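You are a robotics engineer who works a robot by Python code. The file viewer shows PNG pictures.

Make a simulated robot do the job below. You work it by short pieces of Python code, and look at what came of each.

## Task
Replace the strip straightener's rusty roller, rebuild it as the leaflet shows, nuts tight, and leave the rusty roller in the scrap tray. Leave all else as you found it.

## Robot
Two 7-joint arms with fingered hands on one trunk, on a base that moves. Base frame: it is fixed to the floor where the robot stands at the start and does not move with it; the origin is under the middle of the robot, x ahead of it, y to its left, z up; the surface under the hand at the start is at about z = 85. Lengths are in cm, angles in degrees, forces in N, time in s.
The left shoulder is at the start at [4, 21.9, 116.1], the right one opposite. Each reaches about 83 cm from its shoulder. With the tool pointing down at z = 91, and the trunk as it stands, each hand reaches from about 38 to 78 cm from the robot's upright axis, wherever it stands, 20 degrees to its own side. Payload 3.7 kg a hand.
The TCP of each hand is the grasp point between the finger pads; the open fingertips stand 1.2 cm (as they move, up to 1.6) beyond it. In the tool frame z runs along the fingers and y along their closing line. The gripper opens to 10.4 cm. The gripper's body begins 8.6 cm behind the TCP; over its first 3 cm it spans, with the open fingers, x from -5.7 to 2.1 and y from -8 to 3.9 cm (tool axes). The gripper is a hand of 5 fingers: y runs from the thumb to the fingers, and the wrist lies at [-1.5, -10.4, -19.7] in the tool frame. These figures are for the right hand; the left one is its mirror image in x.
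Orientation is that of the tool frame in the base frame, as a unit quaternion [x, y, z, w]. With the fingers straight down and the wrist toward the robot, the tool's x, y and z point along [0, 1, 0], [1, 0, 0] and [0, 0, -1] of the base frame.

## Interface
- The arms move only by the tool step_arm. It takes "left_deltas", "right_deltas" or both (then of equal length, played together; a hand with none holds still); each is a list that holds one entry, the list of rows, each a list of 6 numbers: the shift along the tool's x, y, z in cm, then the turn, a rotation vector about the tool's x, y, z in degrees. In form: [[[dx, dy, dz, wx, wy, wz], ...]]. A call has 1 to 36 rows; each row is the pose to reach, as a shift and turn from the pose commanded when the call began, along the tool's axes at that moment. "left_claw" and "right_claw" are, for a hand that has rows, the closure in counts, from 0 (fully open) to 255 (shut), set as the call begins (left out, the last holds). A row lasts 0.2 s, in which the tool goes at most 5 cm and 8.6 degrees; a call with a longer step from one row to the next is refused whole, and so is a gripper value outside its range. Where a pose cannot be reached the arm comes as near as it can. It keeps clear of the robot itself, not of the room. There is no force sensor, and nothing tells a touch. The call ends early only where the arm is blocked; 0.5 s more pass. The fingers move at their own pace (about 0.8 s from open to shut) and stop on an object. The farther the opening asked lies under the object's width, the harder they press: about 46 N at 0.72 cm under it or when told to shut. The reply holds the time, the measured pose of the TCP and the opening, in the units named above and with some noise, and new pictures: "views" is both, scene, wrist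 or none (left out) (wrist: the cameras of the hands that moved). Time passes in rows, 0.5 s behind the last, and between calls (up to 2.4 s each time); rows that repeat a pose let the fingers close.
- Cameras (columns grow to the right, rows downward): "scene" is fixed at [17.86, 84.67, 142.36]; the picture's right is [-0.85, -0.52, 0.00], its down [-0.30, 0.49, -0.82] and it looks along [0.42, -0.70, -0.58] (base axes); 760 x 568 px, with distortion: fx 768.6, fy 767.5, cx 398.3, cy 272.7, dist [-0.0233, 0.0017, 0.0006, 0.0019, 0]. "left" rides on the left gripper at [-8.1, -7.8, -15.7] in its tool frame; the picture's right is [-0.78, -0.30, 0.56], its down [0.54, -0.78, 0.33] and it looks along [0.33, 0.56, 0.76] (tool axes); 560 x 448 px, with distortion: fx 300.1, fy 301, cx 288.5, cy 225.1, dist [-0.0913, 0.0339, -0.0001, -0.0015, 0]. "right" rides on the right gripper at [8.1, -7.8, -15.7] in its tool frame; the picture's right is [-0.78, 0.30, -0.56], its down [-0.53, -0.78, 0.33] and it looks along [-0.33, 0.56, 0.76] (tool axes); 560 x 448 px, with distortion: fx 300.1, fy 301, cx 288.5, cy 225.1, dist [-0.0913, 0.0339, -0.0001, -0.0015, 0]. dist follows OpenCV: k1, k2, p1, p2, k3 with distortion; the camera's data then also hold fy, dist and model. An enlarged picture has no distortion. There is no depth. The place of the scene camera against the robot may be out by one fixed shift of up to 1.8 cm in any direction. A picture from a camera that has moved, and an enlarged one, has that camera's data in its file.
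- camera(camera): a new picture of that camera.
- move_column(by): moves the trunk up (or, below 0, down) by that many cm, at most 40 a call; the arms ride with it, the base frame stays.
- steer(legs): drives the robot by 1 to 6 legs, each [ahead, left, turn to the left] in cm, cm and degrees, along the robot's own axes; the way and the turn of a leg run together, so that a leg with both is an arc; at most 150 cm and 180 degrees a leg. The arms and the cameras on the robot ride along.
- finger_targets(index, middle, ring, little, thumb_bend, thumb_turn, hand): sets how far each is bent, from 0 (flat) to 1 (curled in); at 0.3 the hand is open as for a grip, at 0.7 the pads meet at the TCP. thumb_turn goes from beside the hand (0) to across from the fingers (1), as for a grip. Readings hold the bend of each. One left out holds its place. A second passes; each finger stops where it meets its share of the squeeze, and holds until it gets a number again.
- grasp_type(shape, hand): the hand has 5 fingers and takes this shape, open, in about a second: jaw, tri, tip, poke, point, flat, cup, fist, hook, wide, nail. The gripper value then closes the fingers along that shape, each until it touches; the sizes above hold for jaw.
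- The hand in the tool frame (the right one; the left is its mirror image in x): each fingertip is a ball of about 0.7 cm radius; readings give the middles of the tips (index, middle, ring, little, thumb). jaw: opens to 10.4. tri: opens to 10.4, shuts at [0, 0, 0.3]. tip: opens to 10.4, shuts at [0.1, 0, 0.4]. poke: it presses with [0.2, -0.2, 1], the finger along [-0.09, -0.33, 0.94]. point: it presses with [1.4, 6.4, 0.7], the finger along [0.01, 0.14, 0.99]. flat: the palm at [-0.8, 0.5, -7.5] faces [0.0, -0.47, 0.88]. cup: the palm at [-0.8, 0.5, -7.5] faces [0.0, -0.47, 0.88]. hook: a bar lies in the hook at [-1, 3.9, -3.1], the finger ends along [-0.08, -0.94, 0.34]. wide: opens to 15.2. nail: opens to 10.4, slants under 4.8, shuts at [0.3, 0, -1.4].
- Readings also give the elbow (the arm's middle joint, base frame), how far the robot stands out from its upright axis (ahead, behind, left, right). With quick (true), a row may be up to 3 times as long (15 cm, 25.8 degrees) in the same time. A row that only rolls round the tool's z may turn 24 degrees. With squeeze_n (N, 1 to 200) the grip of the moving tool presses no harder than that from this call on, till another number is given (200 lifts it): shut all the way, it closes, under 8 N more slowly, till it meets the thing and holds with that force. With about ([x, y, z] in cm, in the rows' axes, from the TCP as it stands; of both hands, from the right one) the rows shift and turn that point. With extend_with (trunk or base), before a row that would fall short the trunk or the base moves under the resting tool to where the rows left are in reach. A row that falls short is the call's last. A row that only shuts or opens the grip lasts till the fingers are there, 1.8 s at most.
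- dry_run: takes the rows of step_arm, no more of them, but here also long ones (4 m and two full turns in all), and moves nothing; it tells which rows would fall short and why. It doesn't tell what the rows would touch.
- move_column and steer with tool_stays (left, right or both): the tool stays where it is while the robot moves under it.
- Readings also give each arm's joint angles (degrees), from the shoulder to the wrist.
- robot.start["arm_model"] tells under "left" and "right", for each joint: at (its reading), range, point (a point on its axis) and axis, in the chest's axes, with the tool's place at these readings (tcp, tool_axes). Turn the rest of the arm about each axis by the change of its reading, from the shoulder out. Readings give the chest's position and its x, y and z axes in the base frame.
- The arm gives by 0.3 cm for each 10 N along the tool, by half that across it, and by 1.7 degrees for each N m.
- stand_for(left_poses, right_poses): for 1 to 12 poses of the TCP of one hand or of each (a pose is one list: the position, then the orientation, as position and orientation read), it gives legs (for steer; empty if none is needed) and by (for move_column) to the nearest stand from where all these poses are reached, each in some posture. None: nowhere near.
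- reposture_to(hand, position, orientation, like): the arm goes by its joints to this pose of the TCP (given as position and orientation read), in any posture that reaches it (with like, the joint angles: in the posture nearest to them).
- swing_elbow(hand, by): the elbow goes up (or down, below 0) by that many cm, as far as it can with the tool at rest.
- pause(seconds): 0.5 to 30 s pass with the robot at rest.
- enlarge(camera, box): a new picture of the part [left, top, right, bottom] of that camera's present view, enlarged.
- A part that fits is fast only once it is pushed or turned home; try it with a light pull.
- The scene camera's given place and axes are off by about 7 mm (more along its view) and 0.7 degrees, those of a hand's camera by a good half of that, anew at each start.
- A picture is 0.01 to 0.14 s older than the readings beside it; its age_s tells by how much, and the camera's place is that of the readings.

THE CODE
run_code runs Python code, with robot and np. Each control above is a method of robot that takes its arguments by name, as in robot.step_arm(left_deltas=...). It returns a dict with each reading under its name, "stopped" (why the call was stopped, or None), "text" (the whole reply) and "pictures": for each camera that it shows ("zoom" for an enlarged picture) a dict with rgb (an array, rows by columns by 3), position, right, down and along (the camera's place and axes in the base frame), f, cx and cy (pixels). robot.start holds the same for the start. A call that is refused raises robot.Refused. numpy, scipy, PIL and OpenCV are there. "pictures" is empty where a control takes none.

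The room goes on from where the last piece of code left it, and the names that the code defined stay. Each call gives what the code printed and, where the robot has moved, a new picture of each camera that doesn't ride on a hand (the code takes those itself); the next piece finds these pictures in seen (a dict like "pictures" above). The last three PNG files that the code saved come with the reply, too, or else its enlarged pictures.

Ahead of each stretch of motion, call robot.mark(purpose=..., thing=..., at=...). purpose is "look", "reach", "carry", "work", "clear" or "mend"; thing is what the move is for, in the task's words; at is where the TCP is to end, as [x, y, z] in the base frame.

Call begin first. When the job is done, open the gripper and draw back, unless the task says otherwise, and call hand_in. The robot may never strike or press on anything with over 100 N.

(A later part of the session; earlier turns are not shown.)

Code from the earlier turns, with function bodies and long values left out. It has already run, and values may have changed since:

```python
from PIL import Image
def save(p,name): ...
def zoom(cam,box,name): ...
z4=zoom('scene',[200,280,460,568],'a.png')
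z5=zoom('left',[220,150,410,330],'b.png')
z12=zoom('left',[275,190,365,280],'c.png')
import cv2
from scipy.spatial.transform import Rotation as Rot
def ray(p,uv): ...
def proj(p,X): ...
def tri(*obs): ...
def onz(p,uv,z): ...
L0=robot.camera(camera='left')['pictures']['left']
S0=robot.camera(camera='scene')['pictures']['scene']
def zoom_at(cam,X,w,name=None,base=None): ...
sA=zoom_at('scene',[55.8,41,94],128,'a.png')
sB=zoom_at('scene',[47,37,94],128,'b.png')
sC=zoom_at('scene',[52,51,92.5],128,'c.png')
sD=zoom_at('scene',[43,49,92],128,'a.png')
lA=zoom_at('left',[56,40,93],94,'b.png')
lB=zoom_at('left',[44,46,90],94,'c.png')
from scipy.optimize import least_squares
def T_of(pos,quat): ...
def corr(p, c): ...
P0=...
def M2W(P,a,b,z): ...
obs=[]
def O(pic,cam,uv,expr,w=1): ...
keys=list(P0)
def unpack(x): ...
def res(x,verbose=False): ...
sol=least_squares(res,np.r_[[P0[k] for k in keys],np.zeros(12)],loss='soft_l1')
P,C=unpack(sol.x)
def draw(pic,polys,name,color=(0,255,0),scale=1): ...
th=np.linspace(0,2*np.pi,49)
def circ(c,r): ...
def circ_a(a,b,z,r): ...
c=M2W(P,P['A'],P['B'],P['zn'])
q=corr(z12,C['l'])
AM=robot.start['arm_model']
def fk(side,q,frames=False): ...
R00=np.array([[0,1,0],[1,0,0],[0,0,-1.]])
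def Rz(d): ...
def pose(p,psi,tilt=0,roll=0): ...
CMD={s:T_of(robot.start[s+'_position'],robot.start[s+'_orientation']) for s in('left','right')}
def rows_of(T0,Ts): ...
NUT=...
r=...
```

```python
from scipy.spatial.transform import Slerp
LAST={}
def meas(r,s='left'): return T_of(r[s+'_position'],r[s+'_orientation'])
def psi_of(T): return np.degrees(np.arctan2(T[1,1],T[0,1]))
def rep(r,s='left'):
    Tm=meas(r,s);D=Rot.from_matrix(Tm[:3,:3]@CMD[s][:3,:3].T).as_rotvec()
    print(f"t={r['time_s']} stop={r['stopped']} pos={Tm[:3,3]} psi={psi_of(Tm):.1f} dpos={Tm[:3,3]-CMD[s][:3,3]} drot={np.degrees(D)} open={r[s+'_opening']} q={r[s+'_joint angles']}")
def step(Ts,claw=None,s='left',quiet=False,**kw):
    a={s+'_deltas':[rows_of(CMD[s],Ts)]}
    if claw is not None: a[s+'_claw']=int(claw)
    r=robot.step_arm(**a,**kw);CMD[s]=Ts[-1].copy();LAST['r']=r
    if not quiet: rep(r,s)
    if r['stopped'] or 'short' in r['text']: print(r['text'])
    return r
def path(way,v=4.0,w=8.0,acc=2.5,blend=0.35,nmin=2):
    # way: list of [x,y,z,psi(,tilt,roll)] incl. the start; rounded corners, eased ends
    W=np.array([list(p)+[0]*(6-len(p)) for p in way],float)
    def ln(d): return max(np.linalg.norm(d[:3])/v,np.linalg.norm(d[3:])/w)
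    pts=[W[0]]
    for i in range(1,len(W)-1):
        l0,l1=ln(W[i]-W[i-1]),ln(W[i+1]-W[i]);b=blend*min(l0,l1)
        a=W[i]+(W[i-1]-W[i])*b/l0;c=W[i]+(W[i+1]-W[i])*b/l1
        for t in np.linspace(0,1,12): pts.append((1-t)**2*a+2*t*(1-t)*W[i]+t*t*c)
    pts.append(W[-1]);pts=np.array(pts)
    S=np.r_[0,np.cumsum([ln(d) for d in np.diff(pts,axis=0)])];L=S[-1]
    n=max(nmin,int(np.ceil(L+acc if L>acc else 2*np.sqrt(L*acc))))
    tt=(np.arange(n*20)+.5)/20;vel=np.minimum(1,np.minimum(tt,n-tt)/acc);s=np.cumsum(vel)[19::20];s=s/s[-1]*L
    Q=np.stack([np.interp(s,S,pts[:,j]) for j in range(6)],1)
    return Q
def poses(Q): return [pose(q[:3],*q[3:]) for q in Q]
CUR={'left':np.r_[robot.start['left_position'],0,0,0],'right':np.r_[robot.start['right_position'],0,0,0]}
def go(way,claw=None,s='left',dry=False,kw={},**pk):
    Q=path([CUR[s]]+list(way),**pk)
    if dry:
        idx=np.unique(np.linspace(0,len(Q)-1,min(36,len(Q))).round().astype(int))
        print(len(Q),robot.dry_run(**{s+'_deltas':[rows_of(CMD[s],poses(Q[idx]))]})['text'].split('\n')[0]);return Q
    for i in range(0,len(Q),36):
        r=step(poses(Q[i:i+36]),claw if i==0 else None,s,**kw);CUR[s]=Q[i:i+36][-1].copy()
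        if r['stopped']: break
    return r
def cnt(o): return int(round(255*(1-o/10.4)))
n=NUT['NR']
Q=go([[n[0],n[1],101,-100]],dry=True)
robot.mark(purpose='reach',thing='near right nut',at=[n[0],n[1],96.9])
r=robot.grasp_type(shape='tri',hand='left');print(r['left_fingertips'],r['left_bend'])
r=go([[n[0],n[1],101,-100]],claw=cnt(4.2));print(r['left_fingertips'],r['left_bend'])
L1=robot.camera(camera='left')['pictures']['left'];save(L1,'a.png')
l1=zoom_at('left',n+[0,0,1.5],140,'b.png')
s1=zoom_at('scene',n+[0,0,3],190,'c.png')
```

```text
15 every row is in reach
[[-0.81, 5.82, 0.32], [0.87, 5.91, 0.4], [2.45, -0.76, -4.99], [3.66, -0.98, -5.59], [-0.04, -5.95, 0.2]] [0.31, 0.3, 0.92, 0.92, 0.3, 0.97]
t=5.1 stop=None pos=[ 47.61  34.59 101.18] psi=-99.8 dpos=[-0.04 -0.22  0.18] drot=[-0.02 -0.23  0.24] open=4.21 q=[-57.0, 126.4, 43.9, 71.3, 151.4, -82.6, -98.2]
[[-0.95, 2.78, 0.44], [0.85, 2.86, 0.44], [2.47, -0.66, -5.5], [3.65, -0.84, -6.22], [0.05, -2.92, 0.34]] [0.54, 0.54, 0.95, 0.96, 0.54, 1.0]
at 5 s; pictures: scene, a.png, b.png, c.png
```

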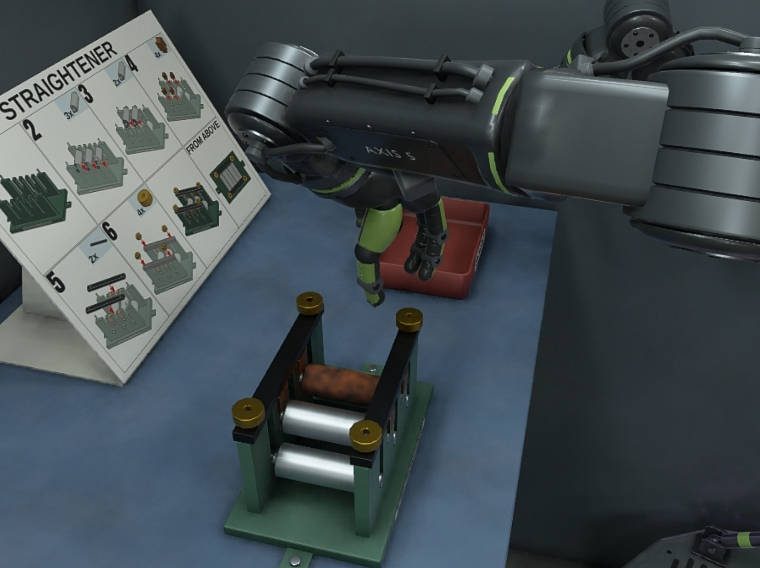

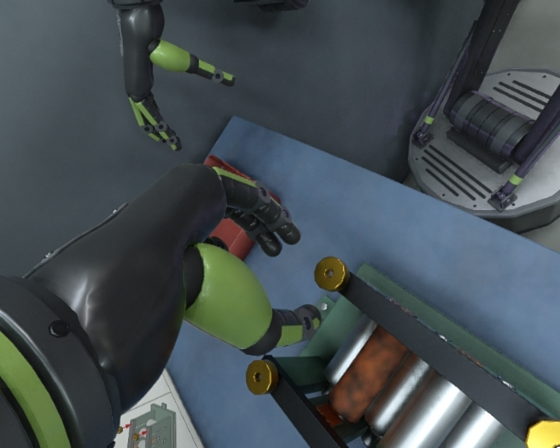

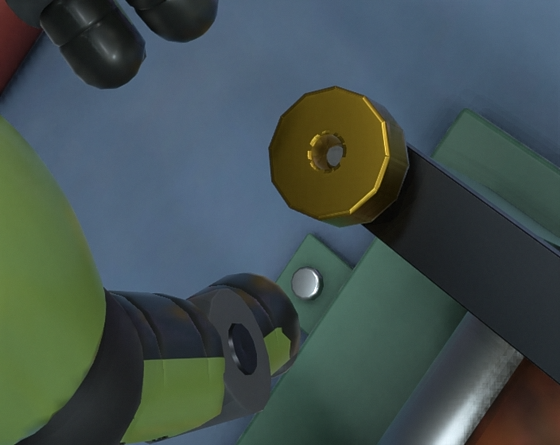

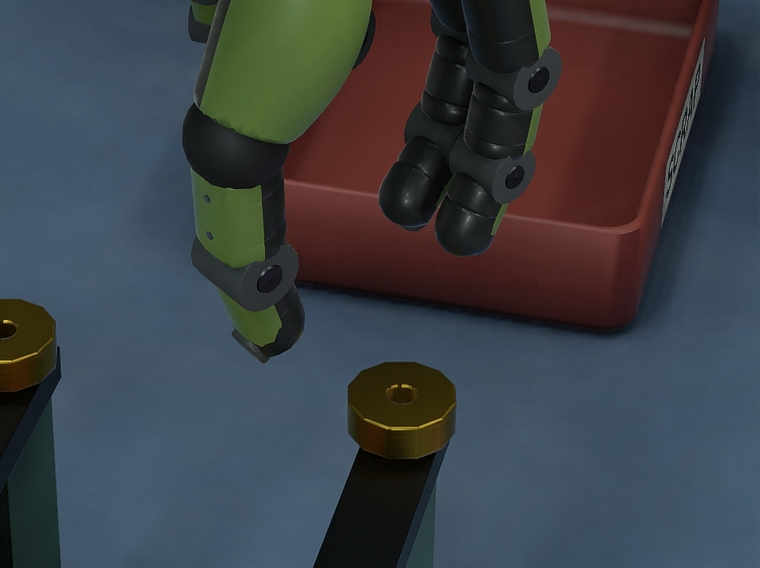

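```python
def avg(n=12,s='left'):
    ps=[];qs=[];ft=[];op=[];cams=[]
    for i in range(n):
        r=robot.camera(camera=s);ps.append(r[s+'_position']);qs.append(r[s+'_orientation']);ft.append(r[s+'_fingertips']);op.append(r[s+'_opening']);cams.append(r['pictures'][s])
    T=np.eye(4);T[:3,:3]=Rot.from_quat(qs).mean().as_matrix();T[:3,3]=np.mean(ps,0)
    return dict(T=T,ft=np.mean(ft,0),op=np.mean(op),sd=np.std(ps,0),sdr=np.degrees((Rot.from_quat(qs)*Rot.from_quat(qs).mean().inv()).as_rotvec()).std(0),cams=cams,r=r)
a1=avg(20);print(a1['T'],a1['ft'],a1['sd'],a1['sdr'],a1['r']['text'])
for p in a1['cams'][:5]:
    Rc=np.array([p['right'],p['down'],p['along']]).T
    print(p['position'],np.linalg.inv(a1['T'])[:3]@np.r_[p['position'],1],(a1['T'][:3,:3].T@Rc).round(4).tolist())
n=NUT['NR']
l1b=zoom_at('left',NUT['FR'],100,'a.png')
l1c=zoom_at('left',(a1['T']@np.r_[0,2.8,0,1])[:3],94,'b.png')
l1d=zoom_at('left',NUT['NL']+[0,-2,0],100,'c.png')
```

```text
Traceback (most recent call last):
  File "code13", line 8, in <module>
    a1=avg(20);print(a1['T'],a1['ft'],a1['sd'],a1['sdr'],a1['r']['text'])
  File "code13", line 5, in avg
    r=robot.camera(camera=s);ps.append(r[s+'_position']);qs.append(r[s+'_orientation']);ft.append(r[s+'_fingertips']);op.append(r[s+'_opening']);cams.append(r['pictures'][s])
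                                       ~^^^^^^^^^^^^^^^
KeyError: 'left_position'
at 5 s; pictures: none, as the robot has not moved
```

```python
r=robot.camera(camera='left');print(r.keys(),r['text'])
print(LAST['r']['text'])
Tm=meas(LAST['r'])
for i in range(4):
    p=robot.camera(camera='left')['pictures']['left']
    Rc=np.array([p['right'],p['down'],p['along']]).T
    print(p['position'].tolist(),(np.linalg.inv(Tm)[:3]@np.r_[p['position'],1]).round(3).tolist(),(Tm[:3,:3].T@Rc).round(4).tolist())
T0=meas(robot.start);p=L0;Rc=np.array([p['right'],p['down'],p['along']]).T
print(p['position'].tolist(),(np.linalg.inv(T0)[:3]@np.r_[p['position'],1]).round(3).tolist(),(T0[:3,:3].T@Rc).round(4).tolist())
l1b=zoom_at('left',NUT['FR'],100,'a.png')
l1c=zoom_at('left',(Tm@np.r_[0,2.8,0,1])[:3],94,'b.png')
l1d=zoom_at('left',NUT['NL']+[0,-2,0],100,'c.png')
```

```text
dict_keys(['stopped', 'text', 'taken', 'pictures']) taken
time_s: 5.1
left_position: [47.61, 34.59, 101.18]
left_orientation: [0.996, -0.085, 0.002, 0.0]
left_opening: 4.21
left_shape: tri
left_bend: [0.54, 0.54, 0.95, 0.96, 0.54, 1.0]
left_fingertips: [[-0.95, 2.78, 0.44], [0.85, 2.86, 0.44], [2.47, -0.66, -5.5], [3.65, -0.84, -6.22], [0.05, -2.92, 0.34]]
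left_joint angles: [-57.0, 126.4, 43.9, 71.3, 151.4, -82.6, -98.2]
left_elbow: [21.32, 46.59, 125.76]
right_position: [49.03, 3.77, 97.96]
right_orientation: [0.707, 0.708, -0.001, -0.001]
right_opening: 10.37
right_shape: jaw
right_bend: [0.3, 0.3, 0.3, 0.3, 0.3, 0.97]
right_fingertips: [[0.51, 5.79, 0.28], [-1.1, 5.9, 0.46], [-2.77, 5.88, -0.06], [-4.35, 5.76, -1.89], [-0.01, -5.98, 0.22]]
right_joint angles: [43.5, -16.1, -32.7, 101.0, -10.9, -114.9, 30.3]
right_elbow: [26.14, -11.96, 95.32]
left joints allow a turn about the tool's z of: [90.0, -90.0]
trunk travel left (down, up): [-39.8, 7.4]
robot x, y, heading: [-0.24, 0.3, -0.3]
stands out: [56.7, 34.5, 54.3, 28.3]
chest position: [0.31, 0.27, 116.04]
chest axes: [[1.0, 0.0, -0.0022], [0.0, 1.0, -0.0022], [0.0022, 0.0022, 1.0]]
[40.9, 43.87, 116.9] [-8.123, -8.014, -15.75] [[-0.7753, 0.5359, 0.3344], [-0.2955, -0.7756, 0.5577], [0.5582, 0.3335, 0.7596]]
[40.9, 43.87, 116.9] [-8.123, -8.014, -15.75] [[-0.7753, 0.5359, 0.3344], [-0.2955, -0.7756, 0.5577], [0.5582, 0.3335, 0.7596]]
[40.9, 43.87, 116.9] [-8.123, -8.014, -15.75] [[-0.7753, 0.5359, 0.3344], [-0.2955, -0.7756, 0.5577], [0.5582, 0.3335, 0.7596]]
[40.9, 43.87, 116.9] [-8.123, -8.014, -15.75] [[-0.7753, 0.5359, 0.3344], [-0.2955, -0.7756, 0.5577], [0.5582, 0.3335, 0.7596]]
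[26.06, 28.45, 129.36] [-8.064, -7.61, -15.758] [[-0.7761, 0.5334, 0.3364], [-0.2935, -0.7777, 0.5558], [0.5581, 0.3326, 0.7602]]
at 5 s; pictures: a.png, b.png, c.png
```

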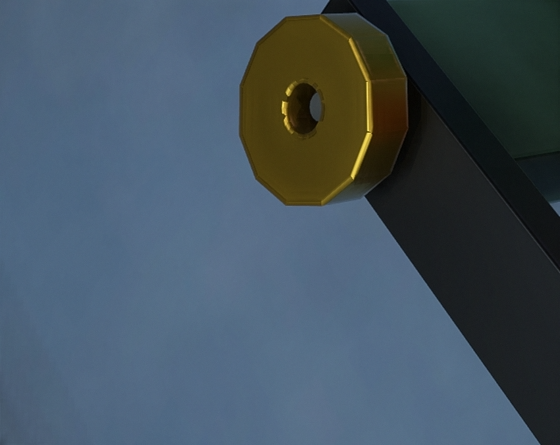

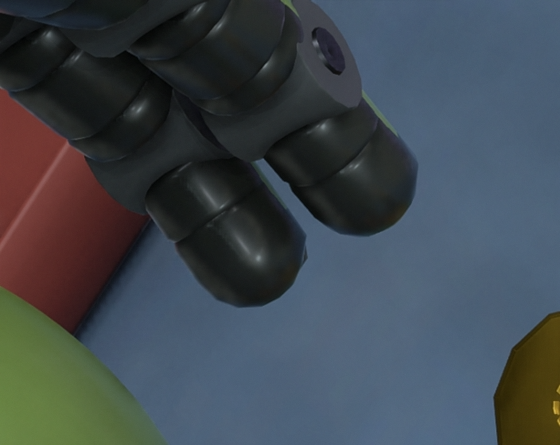

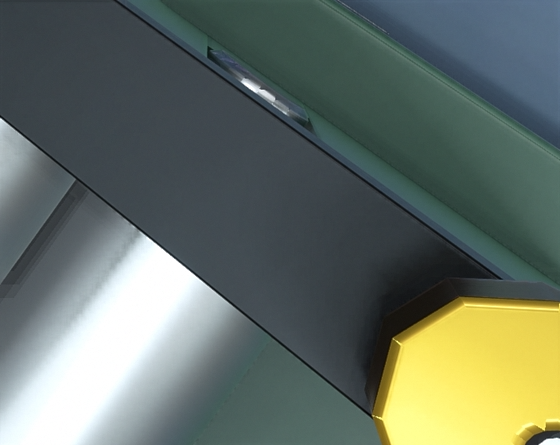

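```python
def camT(p):
    R=np.array([p['right'],p['down'],p['along']]).T;U,_,Vt=np.linalg.svd(R)
    T=np.eye(4);T[:3,:3]=U@Vt;T[:3,3]=p['position'];return T
MNT=camT(dict(right=[-0.7757,-0.2950,0.5580],down=[0.5348,-0.7766,0.3328],along=[0.3354,0.5567,0.7600],position=[-8.12,-7.82,-15.72]))
def toolT(p): return camT(p)@np.linalg.inv(MNT)
T1=toolT(L1);print(T1,toolT(L0))
O(l1,'l',(326,152),'-A,-B,zn');O(l1b,'l',(300,108),'A,-B,zn');O(l1,'l',(465,109),'-ba,-bb,zb',.5)
O(s1,'s',(402,394),'-A,-B,zn')
O(l1d,'l',(208,48),'-A-pt,2*p-.56,zl-.5',.01)
tips=[]
def OT(pic,cam,uv,T,pt,w=1): tips.append((pic,cam,uv,(T@np.r_[pt,1])[:3],w))
OT(l1c,'l',(360,178),T1,[-.9,2.82,.44],.4);OT(l1c,'l',(247,248),T1,[.86,2.84,.44],.4)
OT(s1,'s',(465,227),T1,[-.9,2.82,.44],.5);OT(s1,'s',(406,201),T1,[.86,2.84,.44],.5);OT(s1,'s',(276,327),T1,[0,-2.88,.34],.25)
def res(x,verbose=False):
    P,C=unpack(x);r=[]
    for i,(pic,cam,uv,e,w) in enumerate(obs):
        X=M2W(P,*eval(e,{},P)); d=(proj(corr(pic,C[cam]),X)[0]-uv)
        if verbose and (i>=50 or abs(d).max()>2.5): print(cam,e,d)
        r+=list(d*w/1.5)
    for pic,cam,uv,X,w in tips:
        d=(proj(corr(pic,C[cam]),X)[0]-uv)
        if verbose: print(cam,'tip',d)
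        r+=list(d*w/1.5)
    r+=list(C['s']/[1,1,1.2,.45,.45,.45])+list(C['l']/[.25,.25,.3,.25,.25,.25])
    return np.array(r)
sol=least_squares(res,sol.x,loss='soft_l1')
P,C=unpack(sol.x);res(sol.x,True);print({k:round(float(v),2) for k,v in P.items()},C)
def nuts(): return {'NR':M2W(P,-P['A'],-P['B'],P['zn']),'FR':M2W(P,P['A'],-P['B'],P['zn']),'NL':M2W(P,-P['A'],P['B'],P['zn']),'FL':M2W(P,P['A'],P['B'],P['zn'])}
NUT=nuts();print(NUT)
def boxw(a0,a1,b0,b1,z0,z1):
    f=lambda z:[M2W(P,a,b,z) for a,b in[(a0,b0),(a1,b0),(a1,b1),(a0,b1),(a0,b0)]]
    return [f(z0),f(z1)]+[[M2W(P,a,b,z0),M2W(P,a,b,z1)] for a in(a0,a1) for b in(b0,b1)]
def model(bars=True):
    L=[]
    for s in(-1,1):
        if bars: L+=boxw(s*P['A']-P['bw'],s*P['A']+P['bw'],-P['bl'],P['bl'],P['zbb'],P['zbt'])
    L+=boxw(-P['ba'],P['ba'],-P['bb'],P['bb'],P['zb'],P['zb'])
    for n in NUT.values(): L+=[circ(n,1.33),circ(n,.33)]
    return L
q=zoom_at('left',M2W(P,-2,-2,94),300);draw(corr(q,C['l']),model(),'a.png',scale=2)
```

```text
[[  0.99  -0.17   0.    47.62]
 [ -0.17  -0.99  -0.    34.76]
 [  0.     0.    -1.   101.22]
 [  0.     0.     0.     1.  ]] [[  0.     1.    -0.    33.86]
 [  1.    -0.    -0.    36.54]
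 [ -0.    -0.    -1.   113.62]
 [  0.     0.     0.     1.  ]]
l A-bw,-bl,zbb [3.23 1.23]
l A-fo,-p+fw,zf [-0.45 -2.55]
l ba,-bb,zb [-3.14 -1.28]
l -A,-B,zn [-2.61  1.86]
l -ba,-bb,zb [-4.52 -3.56]
l -A,-B,zn [-0.63 -0.97]
l A,-B,zn [0.01 0.74]
l -ba,-bb,zb [-0.61 -2.01]
s -A,-B,zn [-0.21  0.52]
l -A-pt,2*p-.56,zl-.5 [5.39 6.5 ]
l tip [ 0.79 -4.04]
l tip [0.4  1.12]
s tip [1.6  2.74]
s tip [ 2.83 -1.02]
s tip [-5.39 -6.08]
{'cx': 48.87, 'cy': 43.13, 'yaw': 17.49, 'zn': 97.48, 'A': 4.86, 'B': 7.45, 'bw': 0.87, 'bl': 8.9, 'zbt': 96.08, 'zbb': 95.15, 'pt': 0.55, 'pl': 8.88, 'zb': 86.32, 'p': 2.48, 'zu': 92.04, 'zl': 89.22, 'pin': 5.48, 'fw': 0.86, 'fo': 0.89, 'zf': 93.25, 'ba': 6.88, 'bb': 10.84} {'s': array([-0.07, -0.32,  2.09,  0.25,  0.54, -0.52]), 'l': array([ 0.09,  0.26, -0.29, -0.19, -0.08,  0.21])}
{'NR': array([46.48, 34.56, 97.48]), 'FR': array([55.75, 37.48, 97.48]), 'NL': array([42.  , 48.77, 97.48]), 'FL': array([51.27, 51.69, 97.48])}
at 5 s; pictures: a.png
```

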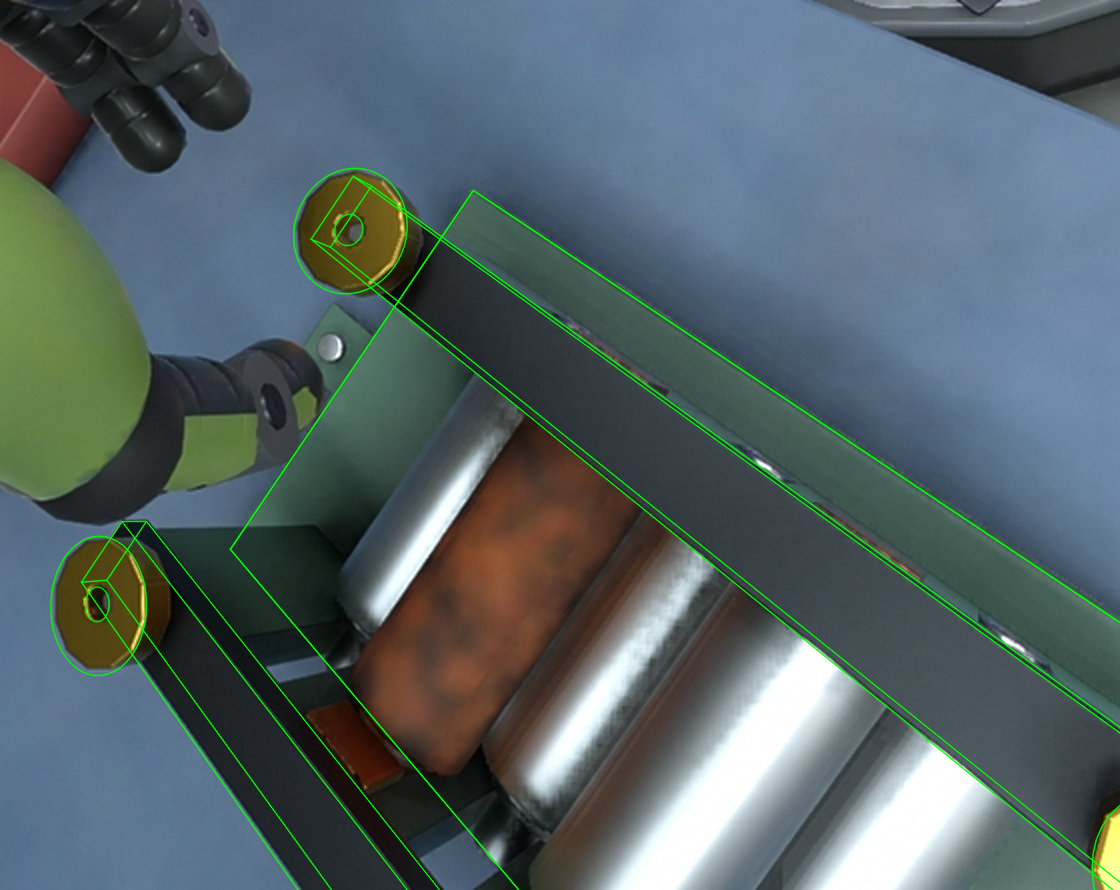

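```python
from scipy.ndimage import map_coordinates,gaussian_filter
from scipy.optimize import minimize
def sample(pic,X,sig=0.8):
    if '_g' not in pic: pic['_g']=gaussian_filter(pic['rgb'].astype(float),(sig,sig,0))
    uv=proj(pic,X)
    return np.stack([map_coordinates(pic['_g'][...,c],[uv[:,1],uv[:,0]],order=1,mode='nearest') for c in range(3)],1)
def rect(pic,c,half=2.2,n=300,ex=(0,-1,0),ey=(-1,0,0)):
    g=np.linspace(-half,half,n);U,V=np.meshgrid(g,g)
    X=np.array(c)+U.reshape(-1,1)*np.array(ex)+V.reshape(-1,1)*np.array(ey)
    return sample(pic,X).reshape(n,n,3).astype(np.uint8)
def nutphase(pic,c,rf=1.25):
    # phase: heading of a flat's normal, mod 30
    best=[]
    for ph in np.arange(0,30,1.):
        an=np.radians(ph+30*np.arange(12));t=np.linspace(-.28,.28,7)
        nrm=np.stack([np.cos(an),np.sin(an),0*an],1);tg=np.stack([-np.sin(an),np.cos(an),0*an],1)
        rs=np.arange(rf-.12,rf+.12,.01)
        X=np.array(c)+nrm[:,None,None,:]*rs[None,:,None,None]+tg[:,None,None,:]*t[None,None,:,None]
        I=sample(pic,X.reshape(-1,3)).reshape(12,len(rs),7,3).mean(2)
        G=np.linalg.norm(np.diff(I,axis=1),axis=2)
        best.append(G.max(1).sum())
    return float(np.argmax(best)),np.round(np.array(best)/max(best),2)
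ims=[]
for k,pic,cam in [('NR',l1,'l'),('NR',sB,'s'),('FR',l1b,'l'),('FR',sA,'s'),('NL',sD,'s'),('FL',sC,'s')]:
    q=corr(pic,C[cam]);print(k,cam,nutphase(q,NUT[k])[0]);im=rect(q,NUT[k],1.8,250)
    cv2.circle(im,(124,124),int(1.25/1.8*125),(0,255,0),1);ims.append(im)
Image.fromarray(np.vstack([np.hstack(ims[:3]),np.hstack(ims[3:])])).save('a.png')
print(T1.round(4).tolist(),toolT(L0).round(4).tolist())
```

```text
NR l 3.0
NR s 2.0
FR l 3.0
FR s 3.0
NL s 2.0
FL s 2.0
[[0.9853, -0.1708, 0.0037, 47.6234], [-0.1708, -0.9853, -0.0011, 34.7603], [0.0039, 0.0005, -1.0, 101.2152], [0.0, 0.0, 0.0, 1.0]] [[0.0009, 1.0, -0.0016, 33.8615], [1.0, -0.0009, -0.0013, 36.5421], [-0.0013, -0.0016, -1.0, 113.6165], [0.0, 0.0, 0.0, 1.0]]
at 5 s; pictures: a.png
```

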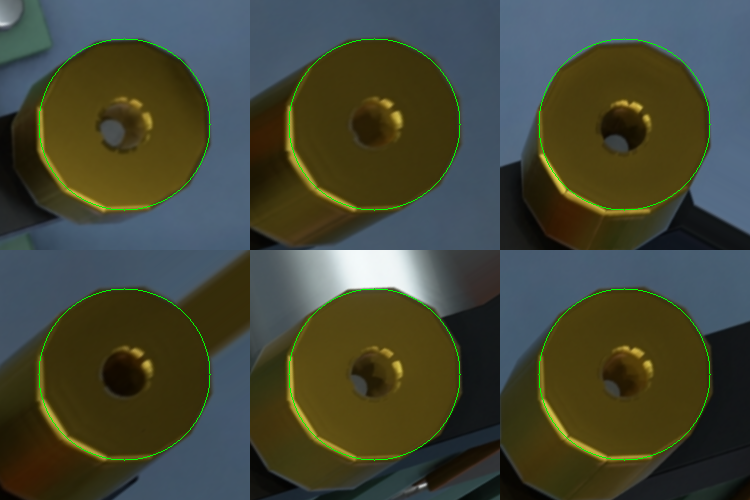

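```python
OFF=np.array([-0.02,-0.05,0.2])
def nutpose(c,psi,z,off=None):
    # TCP such that the nut's middle sits 0.06 along tool y
    p=np.array([c[0],c[1],z])-0.06*np.array([np.cos(np.radians(psi)),np.sin(np.radians(psi)),0])-(OFF if off is None else off)
    return [*p,psi]
n=NUT['NR'];zg=n[2]-0.02
for a0 in(-87.5,-117.5):
    Ts=[pose(nutpose(n,a,zg)[:3],a) for a in np.arange(a0,185,15)]
    print(a0,robot.dry_run(left_deltas=[rows_of(CMD['left'],Ts)])['text'].split('\n')[0])
g=nutpose(n,-87.5,zg)
robot.mark(purpose='reach',thing='near right nut',at=g[:3])
r=go([[g[0],g[1],99.6,-87.5],g],v=2.0)
def look(X,wl=100,ws=128,names=('a.png','b.png')):
    l=zoom_at('left',X,wl,names[0]);s=zoom_at('scene',X,ws,names[1],base=corr(S0,C['s']));print('cam tcp',toolT(l)[:3,3],'psi %.2f'%psi_of(toolT(l)),'vs cmd',toolT(l)[:3,3]-CMD['left'][:3,3]);return l,s
l2,s2=look(n,140,150)
print(r['left_fingertips'])
draw(corr(l2,C['l']),[circ(n,1.3),circ(n,.33)],'a.png')
```

```text
-87.5 left hand would fall short: row 13, 14, 15, 16, 17, 18 (row 13: joint 1, 2, 7 at its end (1 is at the shoulder); short by 0.1 cm and 73.0 degrees; another posture of the arm reaches the last pose; with extend_with the robot looks for a place from which the rows are in reach)
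-117.5 left hand would fall short: row 15, 16, 17, 18, 19, 20 (row 15: joint 1, 2, 7 at its end (1 is at the shoulder); short by 0.2 cm and 73.0 degrees; another posture of the arm reaches the last pose; with extend_with the robot looks for a place from which the rows are in reach)
t=6.7 stop=None pos=[46.38 34.59 97.56] psi=-87.5 dpos=[-0.11 -0.08  0.3 ] drot=[ 0.12 -0.23  0.02] open=4.21 q=[-55.5, 120.3, 40.5, 81.4, 148.3, -69.1, -88.3]
cam tcp [46.53 34.59 97.51] psi -87.37 vs cmd [ 0.04 -0.08  0.25]
[[-0.95, 2.78, 0.44], [0.85, 2.86, 0.44], [2.47, -0.66, -5.5], [3.65, -0.84, -6.22], [0.05, -2.92, 0.34]]
at 7 s; pictures: scene, b.png, a.png
```

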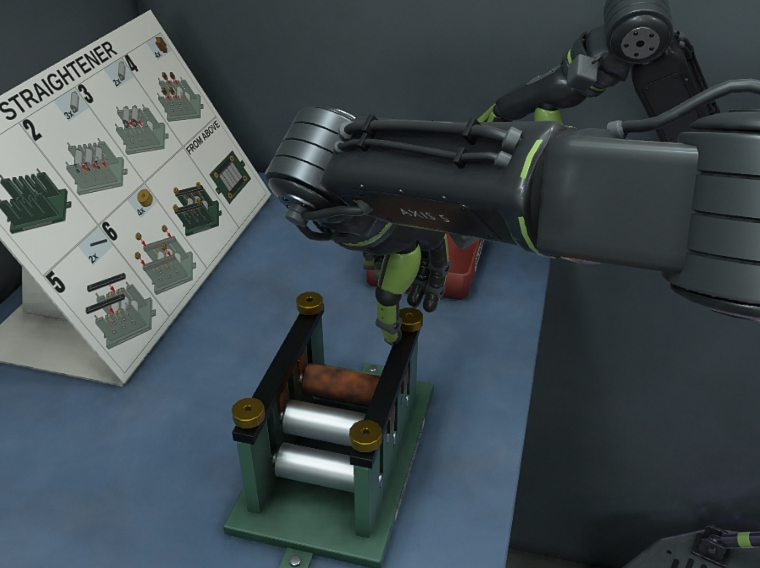

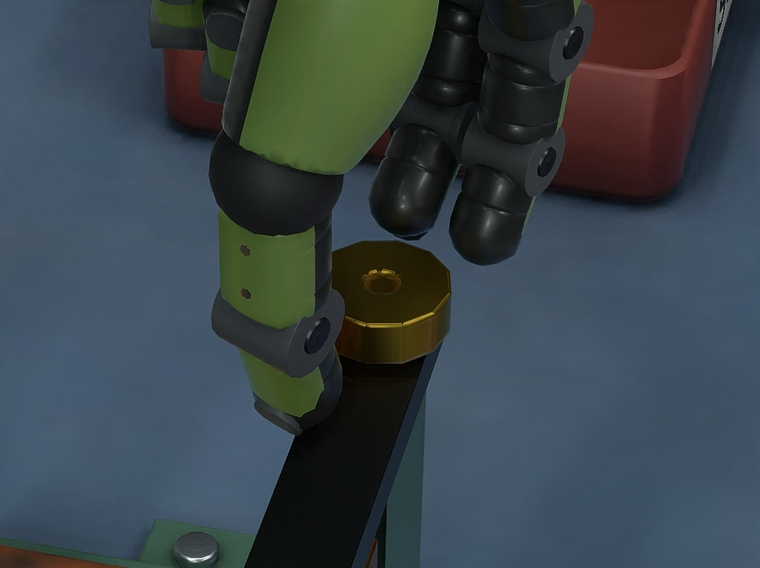

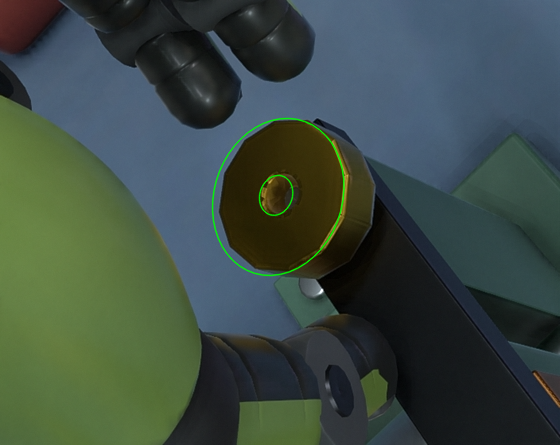

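```python
def chestT(r):
    T=np.eye(4);T[:3,:3]=np.array(r['chest axes']).T;T[:3,3]=r['chest position'];return T
RNG=np.array(AM['left']['range'])
def ik(Tw,q0,sw=None,side='left',ch=None,it=60):
    Tc=np.linalg.inv(chestT(LAST['r']) if ch is None else ch)@Tw;q=np.array(q0,float)
    for _ in range(it):
        T,pts,axs=fk(side,q,True)
        e=np.r_[(Tc[:3,3]-T[:3,3])/30,Rot.from_matrix(Tc[:3,:3]@T[:3,:3].T).as_rotvec()]
        J=np.vstack([np.cross(axs,T[:3,3]-pts).T/30,axs.T])
        if np.linalg.norm(e)<1e-4: break
        dq=J.T@np.linalg.solve(J@J.T+1e-5*np.eye(6),e);m=np.abs(dq).max()
        q+=np.degrees(dq*min(1,.3/m))
    return q,np.linalg.norm(e)
def selfmotion(Tw,q0,n=140,ds=4):
    q,e=ik(Tw,q0);out=[]
    if e>1e-3: return out
    prev=None;qs=q.copy()
    for i in range(n):
        T,pts,axs=fk('left',q,True);J=np.vstack([np.cross(axs,T[:3,3]-pts).T/30,axs.T])
        v=np.linalg.svd(J)[2][-1]
        if prev is not None and v@prev<0: v=-v
        prev=v;q,e=ik(Tw,q+ds*v,it=5);out.append((q.copy(),pts[3].copy(),pts[5].copy()))
    return out
def swivel(el,wr):
    sh=np.array(AM['left']['point'][1]);a=wr-sh;a/=np.linalg.norm(a);up=np.array([0,0,1.])-a[2]*a;up/=np.linalg.norm(up);lf=np.cross(up,a)
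    return np.degrees(np.arctan2((el-sh)@up,(el-sh)@lf))
import itertools
def variants(q):
    wrap=lambda x:(x+180)%360-180
    for s_,w_ in itertools.product((0,1),(0,1)):
        v=q.copy()
        if s_: v[0]+=180;v[1]=180-v[1];v[2]+=180
        if w_: v[4]+=180;v[5]=-v[5];v[6]+=180
        yield (s_,w_),wrap(v)
q0=np.array(LAST['r']['left_joint angles'])
for k in ['NR','FL']:
    print(k,' swivel -90..120 step 10 (0: elbow out, 90: elbow up)')
    q=q0.copy()
    for a in np.arange(-147.5,200,30):
        Tw=pose(NUT[k],a);sm=selfmotion(Tw,q,n=110,ds=7)
        if not sm: print(a,'none');continue
        q=ik(Tw,q)[0];rows={}
        for qq,el,wr in sm:
            sw=swivel(el,wr)
            for key,v in variants(qq):
                if np.all(v>RNG[:,0]+2) and np.all(v<RNG[:,1]-2):
                    kk=('hi' if v[1]>90 else 'lo')+('-' if v[5]<0 else '+');rows.setdefault(kk,[]).append(sw)
        print(a,{kk:(round(min(v)),round(max(v))) for kk,v in rows.items()})
T,pts,_=fk('left',q0,True);print(swivel(pts[3],pts[5]))
for a1 in (77.5,92.5):
    Ts=[pose(nutpose(n,a,zg)[:3],a) for a in np.linspace(-87.5,a1,25)]
    print(a1,robot.dry_run(left_deltas=[rows_of(CMD['left'],Ts)])['text'].split('\n')[0])
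```

```text
NR  swivel -90..120 step 10 (0: elbow out, 90: elbow up)
-147.5 {'lo-': (11, 157), 'lo+': (11, 157), 'hi-': (51, 51), 'hi+': (51, 51)}
-117.5 {'lo-': (-20, 146), 'lo+': (-20, 156), 'hi+': (34, 61), 'hi-': (34, 47)}
-87.5 {'hi-': (20, 41), 'hi+': (20, 71), 'lo-': (-44, 167), 'lo+': (-44, 167)}
-57.5 {'hi-': (12, 70), 'hi+': (12, 70), 'lo-': (-58, 174), 'lo+': (-58, 174)}
-27.5 {'hi-': (6, 67), 'lo-': (-68, 164), 'lo+': (-68, 164), 'hi+': (47, 67)}
2.5 {'lo+': (-142, 130), 'lo-': (-142, 130), 'hi+': (5, 57), 'hi-': (5, 57)}
32.5 {'lo+': (-129, 20), 'lo-': (-129, 20), 'hi+': (8, 48), 'hi-': (8, 48)}
62.5 {'hi-': (20, 51), 'hi+': (20, 51), 'lo-': (-117, 38), 'lo+': (-108, 38)}
92.5 {'hi-': (27, 48), 'hi+': (27, 48), 'lo-': (-116, 44), 'lo+': (-116, 44)}
122.5 {'lo-': (25, 46), 'lo+': (25, 46), 'hi-': (33, 42), 'hi+': (33, 42)}
152.5 {'lo+': (32, 147), 'lo-': (143, 147)}
182.5 {'lo-': (29, 172), 'lo+': (29, 172)}
FL  swivel -90..120 step 10 (0: elbow out, 90: elbow up)
-147.5 none
-117.5 none
-87.5 none
-57.5 {'lo-': (-177, 178), 'lo+': (-177, 178), 'hi-': (80, 105), 'hi+': (47, 105)}
-27.5 {'hi-': (15, 90), 'hi+': (15, 90), 'lo-': (-175, 180), 'lo+': (-175, 180)}
2.5 {'hi-': (7, 80), 'lo-': (-176, 179), 'lo+': (-176, 179), 'hi+': (50, 80)}
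32.5 {'hi-': (9, 73), 'hi+': (9, 73), 'lo-': (-178, 177), 'lo+': (-178, 177)}
62.5 {'hi-': (17, 68), 'hi+': (17, 68), 'lo-': (-177, 179), 'lo+': (-177, 179)}
92.5 {'hi-': (27, 62), 'hi+': (27, 62), 'lo-': (-179, 176), 'lo+': (-179, 176)}
122.5 {'hi-': (49, 58), 'hi+': (49, 58), 'lo-': (-177, 178), 'lo+': (-177, 178)}
152.5 {'lo-': (-176, 179), 'lo+': (-176, 179)}
182.5 none
24.923311109417966
77.5 every row is in reach
92.5 every row is in reach
at 7 s; pictures: scene
```

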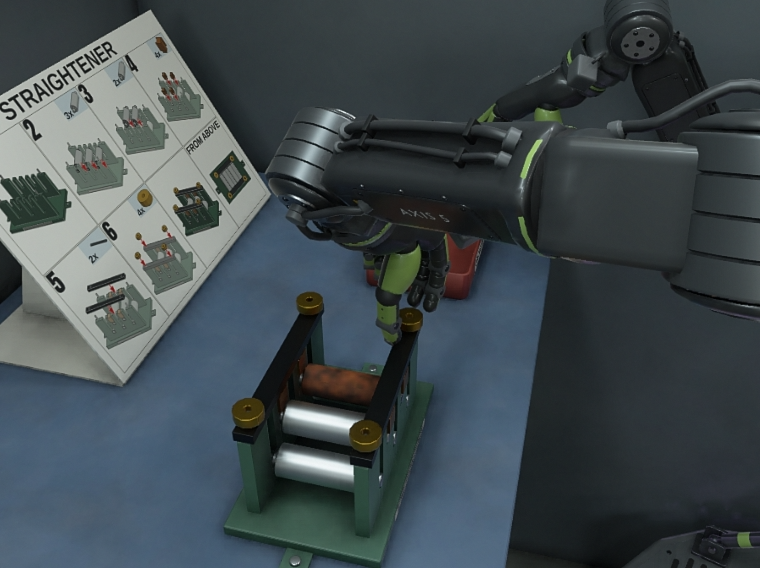

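```python
robot.mark(purpose='work',thing='near right nut',at=list(CUR['left'][:3]))
r=step([CMD['left']],claw=255,squeeze_n=40);print(r['left_fingertips'],r['left_bend'])
l3,s3=look(n,140,150)
draw(corr(l3,C['l']),[circ(n,1.3),circ(n,.33)],'a.png')
```

```text
t=8.4 stop=None pos=[46.43 34.59 97.55] psi=-87.5 dpos=[-0.06 -0.08  0.29] drot=[ 0.12 -0.23  0.02] open=1.47 q=[-55.6, 120.3, 40.5, 81.3, 148.4, -69.1, -88.3]
[[-1.23, 1.41, 0.35], [0.8, 1.4, 0.41], [2.47, -0.72, -5.99], [3.57, -0.86, -6.61], [-0.07, -1.7, 0.38]] [0.64, 0.65, 0.98, 0.99, 0.62, 1.0]
cam tcp [46.58 34.58 97.5 ] psi -87.35 vs cmd [ 0.09 -0.09  0.24]
at 8 s; pictures: scene, b.png, a.png
```

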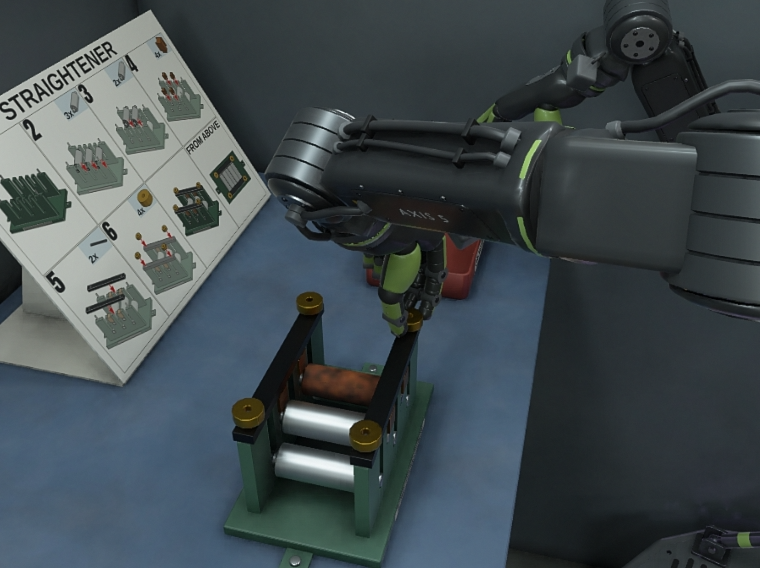

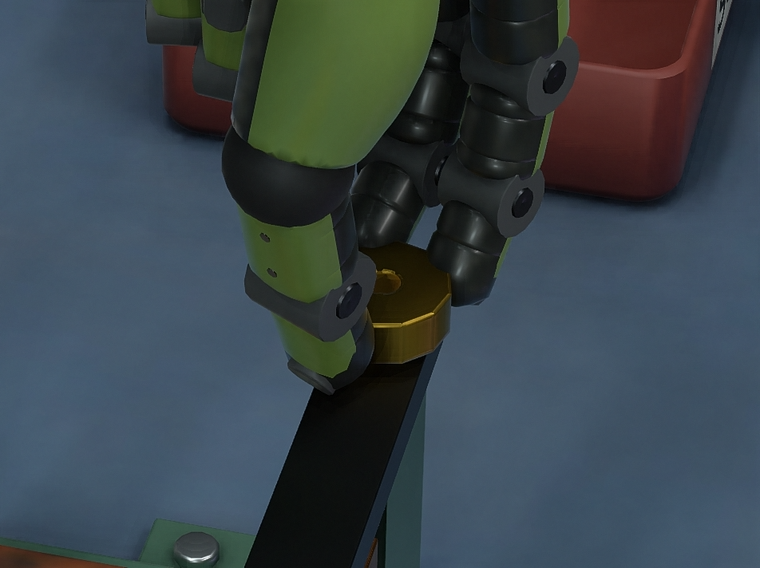

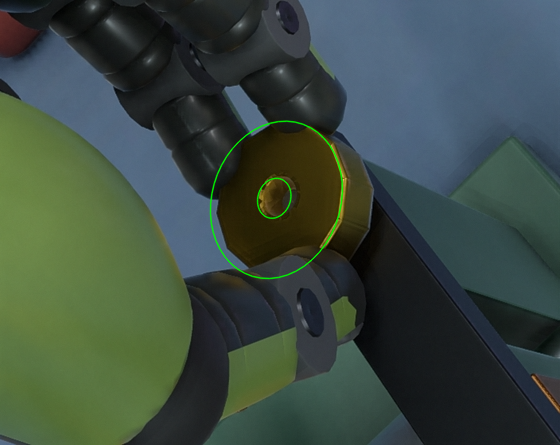

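```python
def prof(L,acc=2.0):
    n=max(2,int(np.ceil(L+acc if L>acc else 2*np.sqrt(L*acc))))
    tt=(np.arange(n*20)+.5)/20;vel=np.minimum(1,np.minimum(tt,n-tt)/acc);s=np.cumsum(vel)[19::20];return s/s[-1]
AB=np.array([-0.12,0.05,0])
def turn(deg,rise=0,claw=None,wait=0,w=14,ab=None,quiet=False,shift=(0,0),**kw):
    ab=AB if ab is None else np.array(ab)
    s=np.r_[np.zeros(wait),prof(abs(deg)/w)]
    sh=CMD['left'][:3,:3].T@np.array([shift[0],shift[1],rise])
    rows=[[float(sh[0]*t),float(sh[1]*t),float(sh[2]*t),0,0,float(-deg*t)] for t in s]
    a=dict(left_deltas=[rows],about=[float(v) for v in ab])
    if claw is not None: a['left_claw']=int(claw)
    r=robot.step_arm(**a,**kw)
    T=CMD['left'];c=T[:3,3]+T[:3,:3]@ab
    T2=np.eye(4);T2[:3,:3]=T[:3,:3]@Rz(-deg);T2[:3,3]=c+[shift[0],shift[1],rise]-T2[:3,:3]@ab
    CMD['left']=T2;CUR['left'][:3]=T2[:3,3];CUR['left'][3]+=deg;LAST['r']=r
    if not quiet: rep(r)
    if r['stopped'] or 'short' in r['text']: print(r['text'])
    return r
r=turn(180,0.1);print(r['left_fingertips'],r['left_bend'])
l4,s4=look(n,140,150)
draw(corr(l4,C['l']),[circ(n,1.3),circ(n,.33)],'a.png')
draw(corr(s4,C['s']),[circ(n,1.3),circ(n,.33)],'b.png')
L4=robot.camera(camera='left')['pictures']['left'];save(L4,'c.png')
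```

```text
t=12.7 stop=None pos=[45.74 34.18 97.43] psi=92.6 dpos=[-0.52 -0.38  0.07] drot=[ 0.12 -0.11  0.14] open=0.89 q=[-50.6, 142.2, 36.5, 104.2, 92.5, -89.0, 143.9]
[[-1.07, 1.95, 0.49], [1.02, -0.31, -0.26], [2.54, -0.37, -6.64], [3.73, -0.5, -7.12], [0.01, -1.24, 0.05]] [0.6, 0.74, 1.0, 1.0, 0.63, 1.0]
cam tcp [45.78 34.07 97.48] psi 92.64 vs cmd [-0.48 -0.49  0.12]
at 13 s; pictures: scene, a.png, b.png, c.png
```

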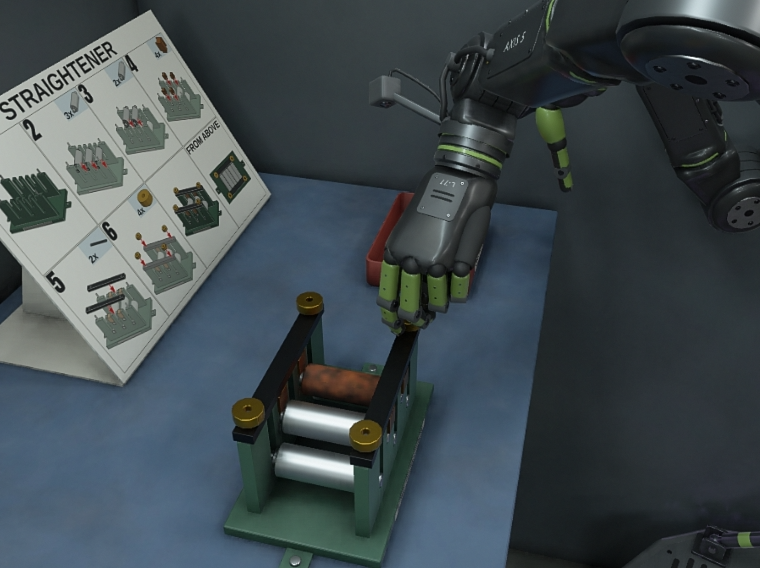

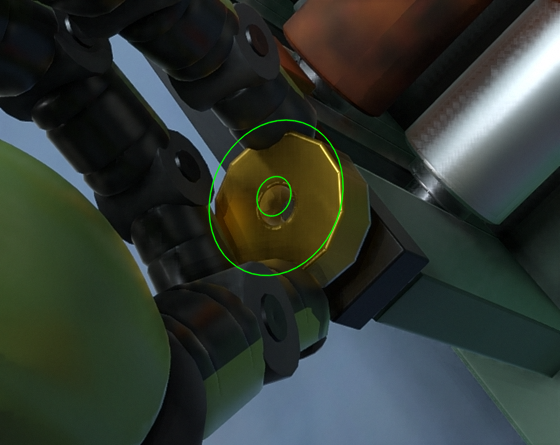

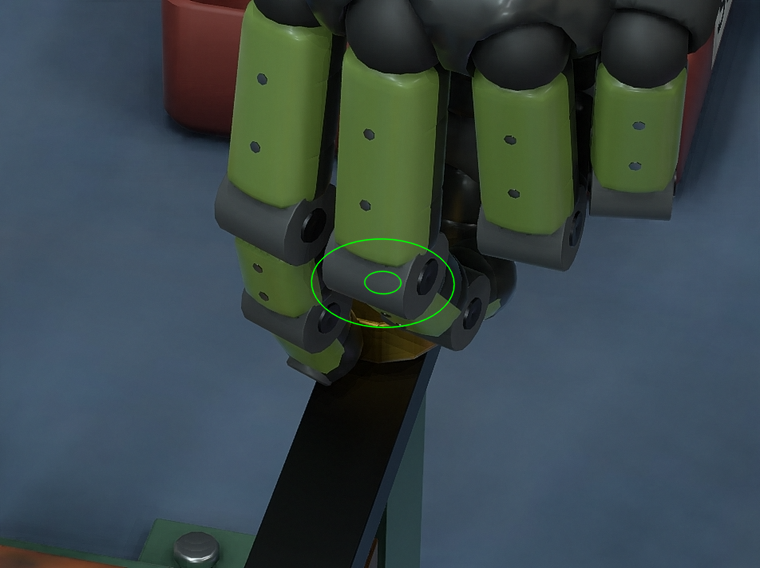

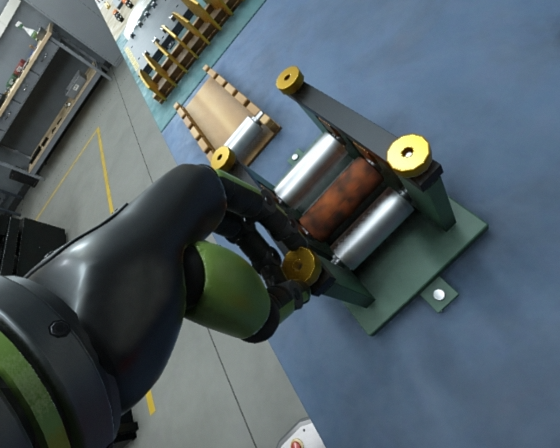

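```python
lr=zoom_at('left',[36,68,88],130,'c.png')
robot.mark(purpose='clear',thing='near right nut',at=list(CUR['left'][:3]))
r=step([CMD['left']],claw=cnt(4.2));print(r['left_fingertips'],r['left_bend'])
l5,s5=look(n,140,150)
draw(corr(l5,C['l']),model(),'a.png')
draw(corr(s5,C['s']),[circ(n,1.3),circ(n,.33)],'b.png')
```

```text
t=14.2 stop=None pos=[46.14 34.58 97.54] psi=92.6 dpos=[-0.12  0.02  0.18] drot=[ 0.   -0.11  0.14] open=4.36 q=[-50.5, 142.0, 36.6, 103.6, 92.3, -89.1, 143.3]
[[-0.85, 2.9, 0.36], [0.84, 2.85, 0.39], [2.46, -0.6, -5.57], [3.72, -0.77, -6.33], [0.01, -3.04, 0.29]] [0.53, 0.54, 0.96, 0.97, 0.53, 1.0]
cam tcp [46.29 34.76 97.57] psi 92.52 vs cmd [0.04 0.2  0.21]
at 14 s; pictures: scene, c.png, a.png, b.png
```

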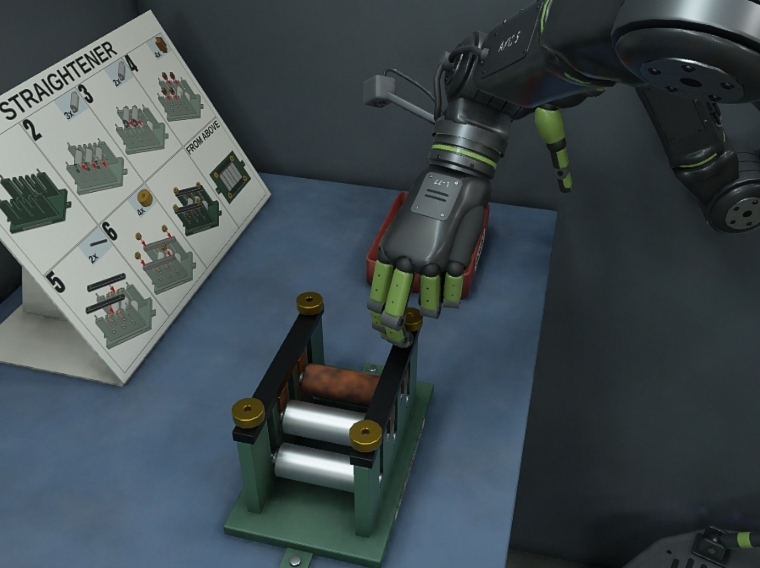

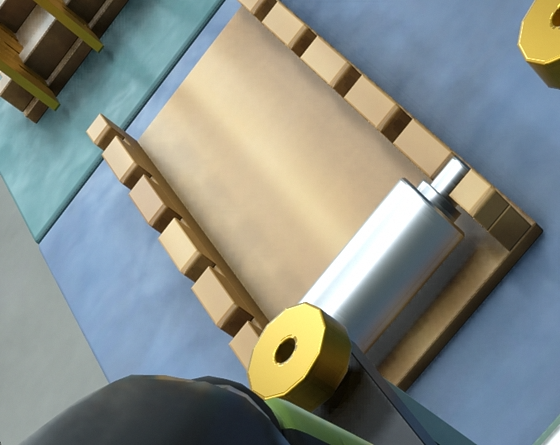

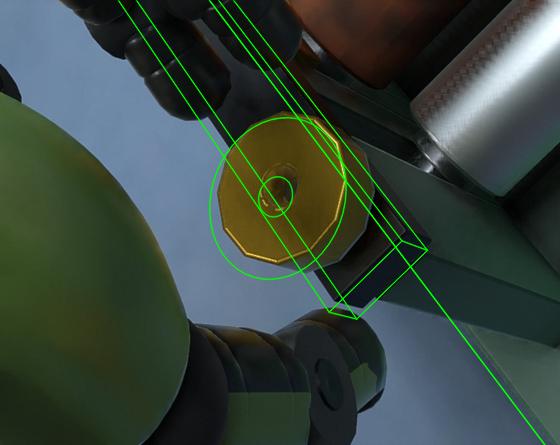

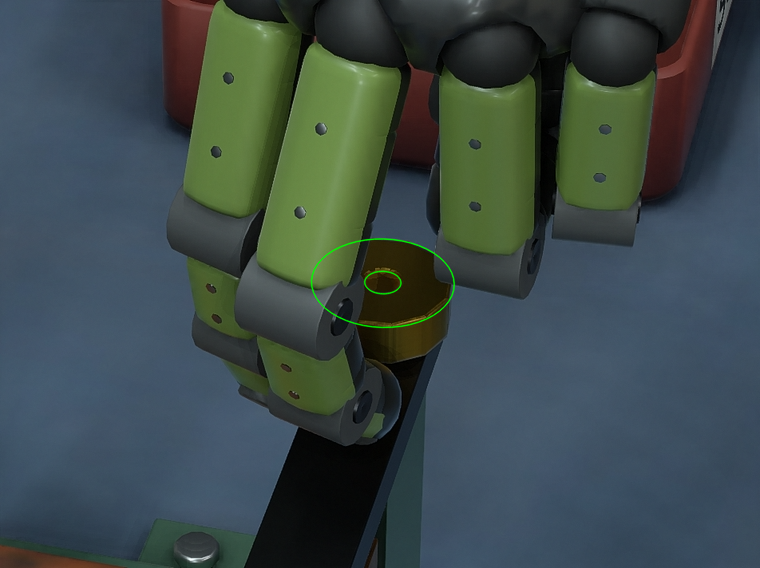

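```python
def crop(p,box,sc=4,g=1.0):
    im=p['rgb'][box[1]:box[3],box[0]:box[2]].astype(float);im=(255*(im/255)**g).astype(np.uint8)
    return cv2.resize(im,None,fx=sc,fy=sc,interpolation=cv2.INTER_CUBIC)
b=[320,230,470,380]
Image.fromarray(np.hstack([crop(s2,b,4,.6),crop(s5,b,4,.6)])).save('a.png')
for p in (s2,s5): print({k:p[k] for k in('f','cx','cy')})
def edge(p,x0,x1,y0,y1):
    I=p['rgb'][y0:y1,x0:x1].astype(float);I=(I[...,0]-I[...,2]).mean(1);return I
for x0 in (375,385,395,410,425):
    for p in(s2,s5):
        I=edge(p,x0,x0+6,345,372);g=-np.diff(I);i=g.argmax();w=g[max(i-2,0):i+3];print(x0,round(345+.5+(w*np.arange(max(i-2,0),max(i-2,0)+len(w))).sum()/w.sum(),2),end='  ')
    print()
print(proj(corr(s2,C['s']),[n,n+[0,0,.1]]))
l5z=zoom_at('left',n,94,'b.png')
```

```text
{'f': 3893.1, 'cx': 326.2, 'cy': 64.4}
{'f': 3893.1, 'cx': 326.2, 'cy': 64.4}
375 362.48  375 367.45  
385 362.07  385 359.5  
395 362.51  395 360.28  
410 357.65  410 356.44  
425 352.26  425 351.44  
[[382.37 282.06]
 [382.48 277.74]]
at 14 s; pictures: a.png, b.png
```

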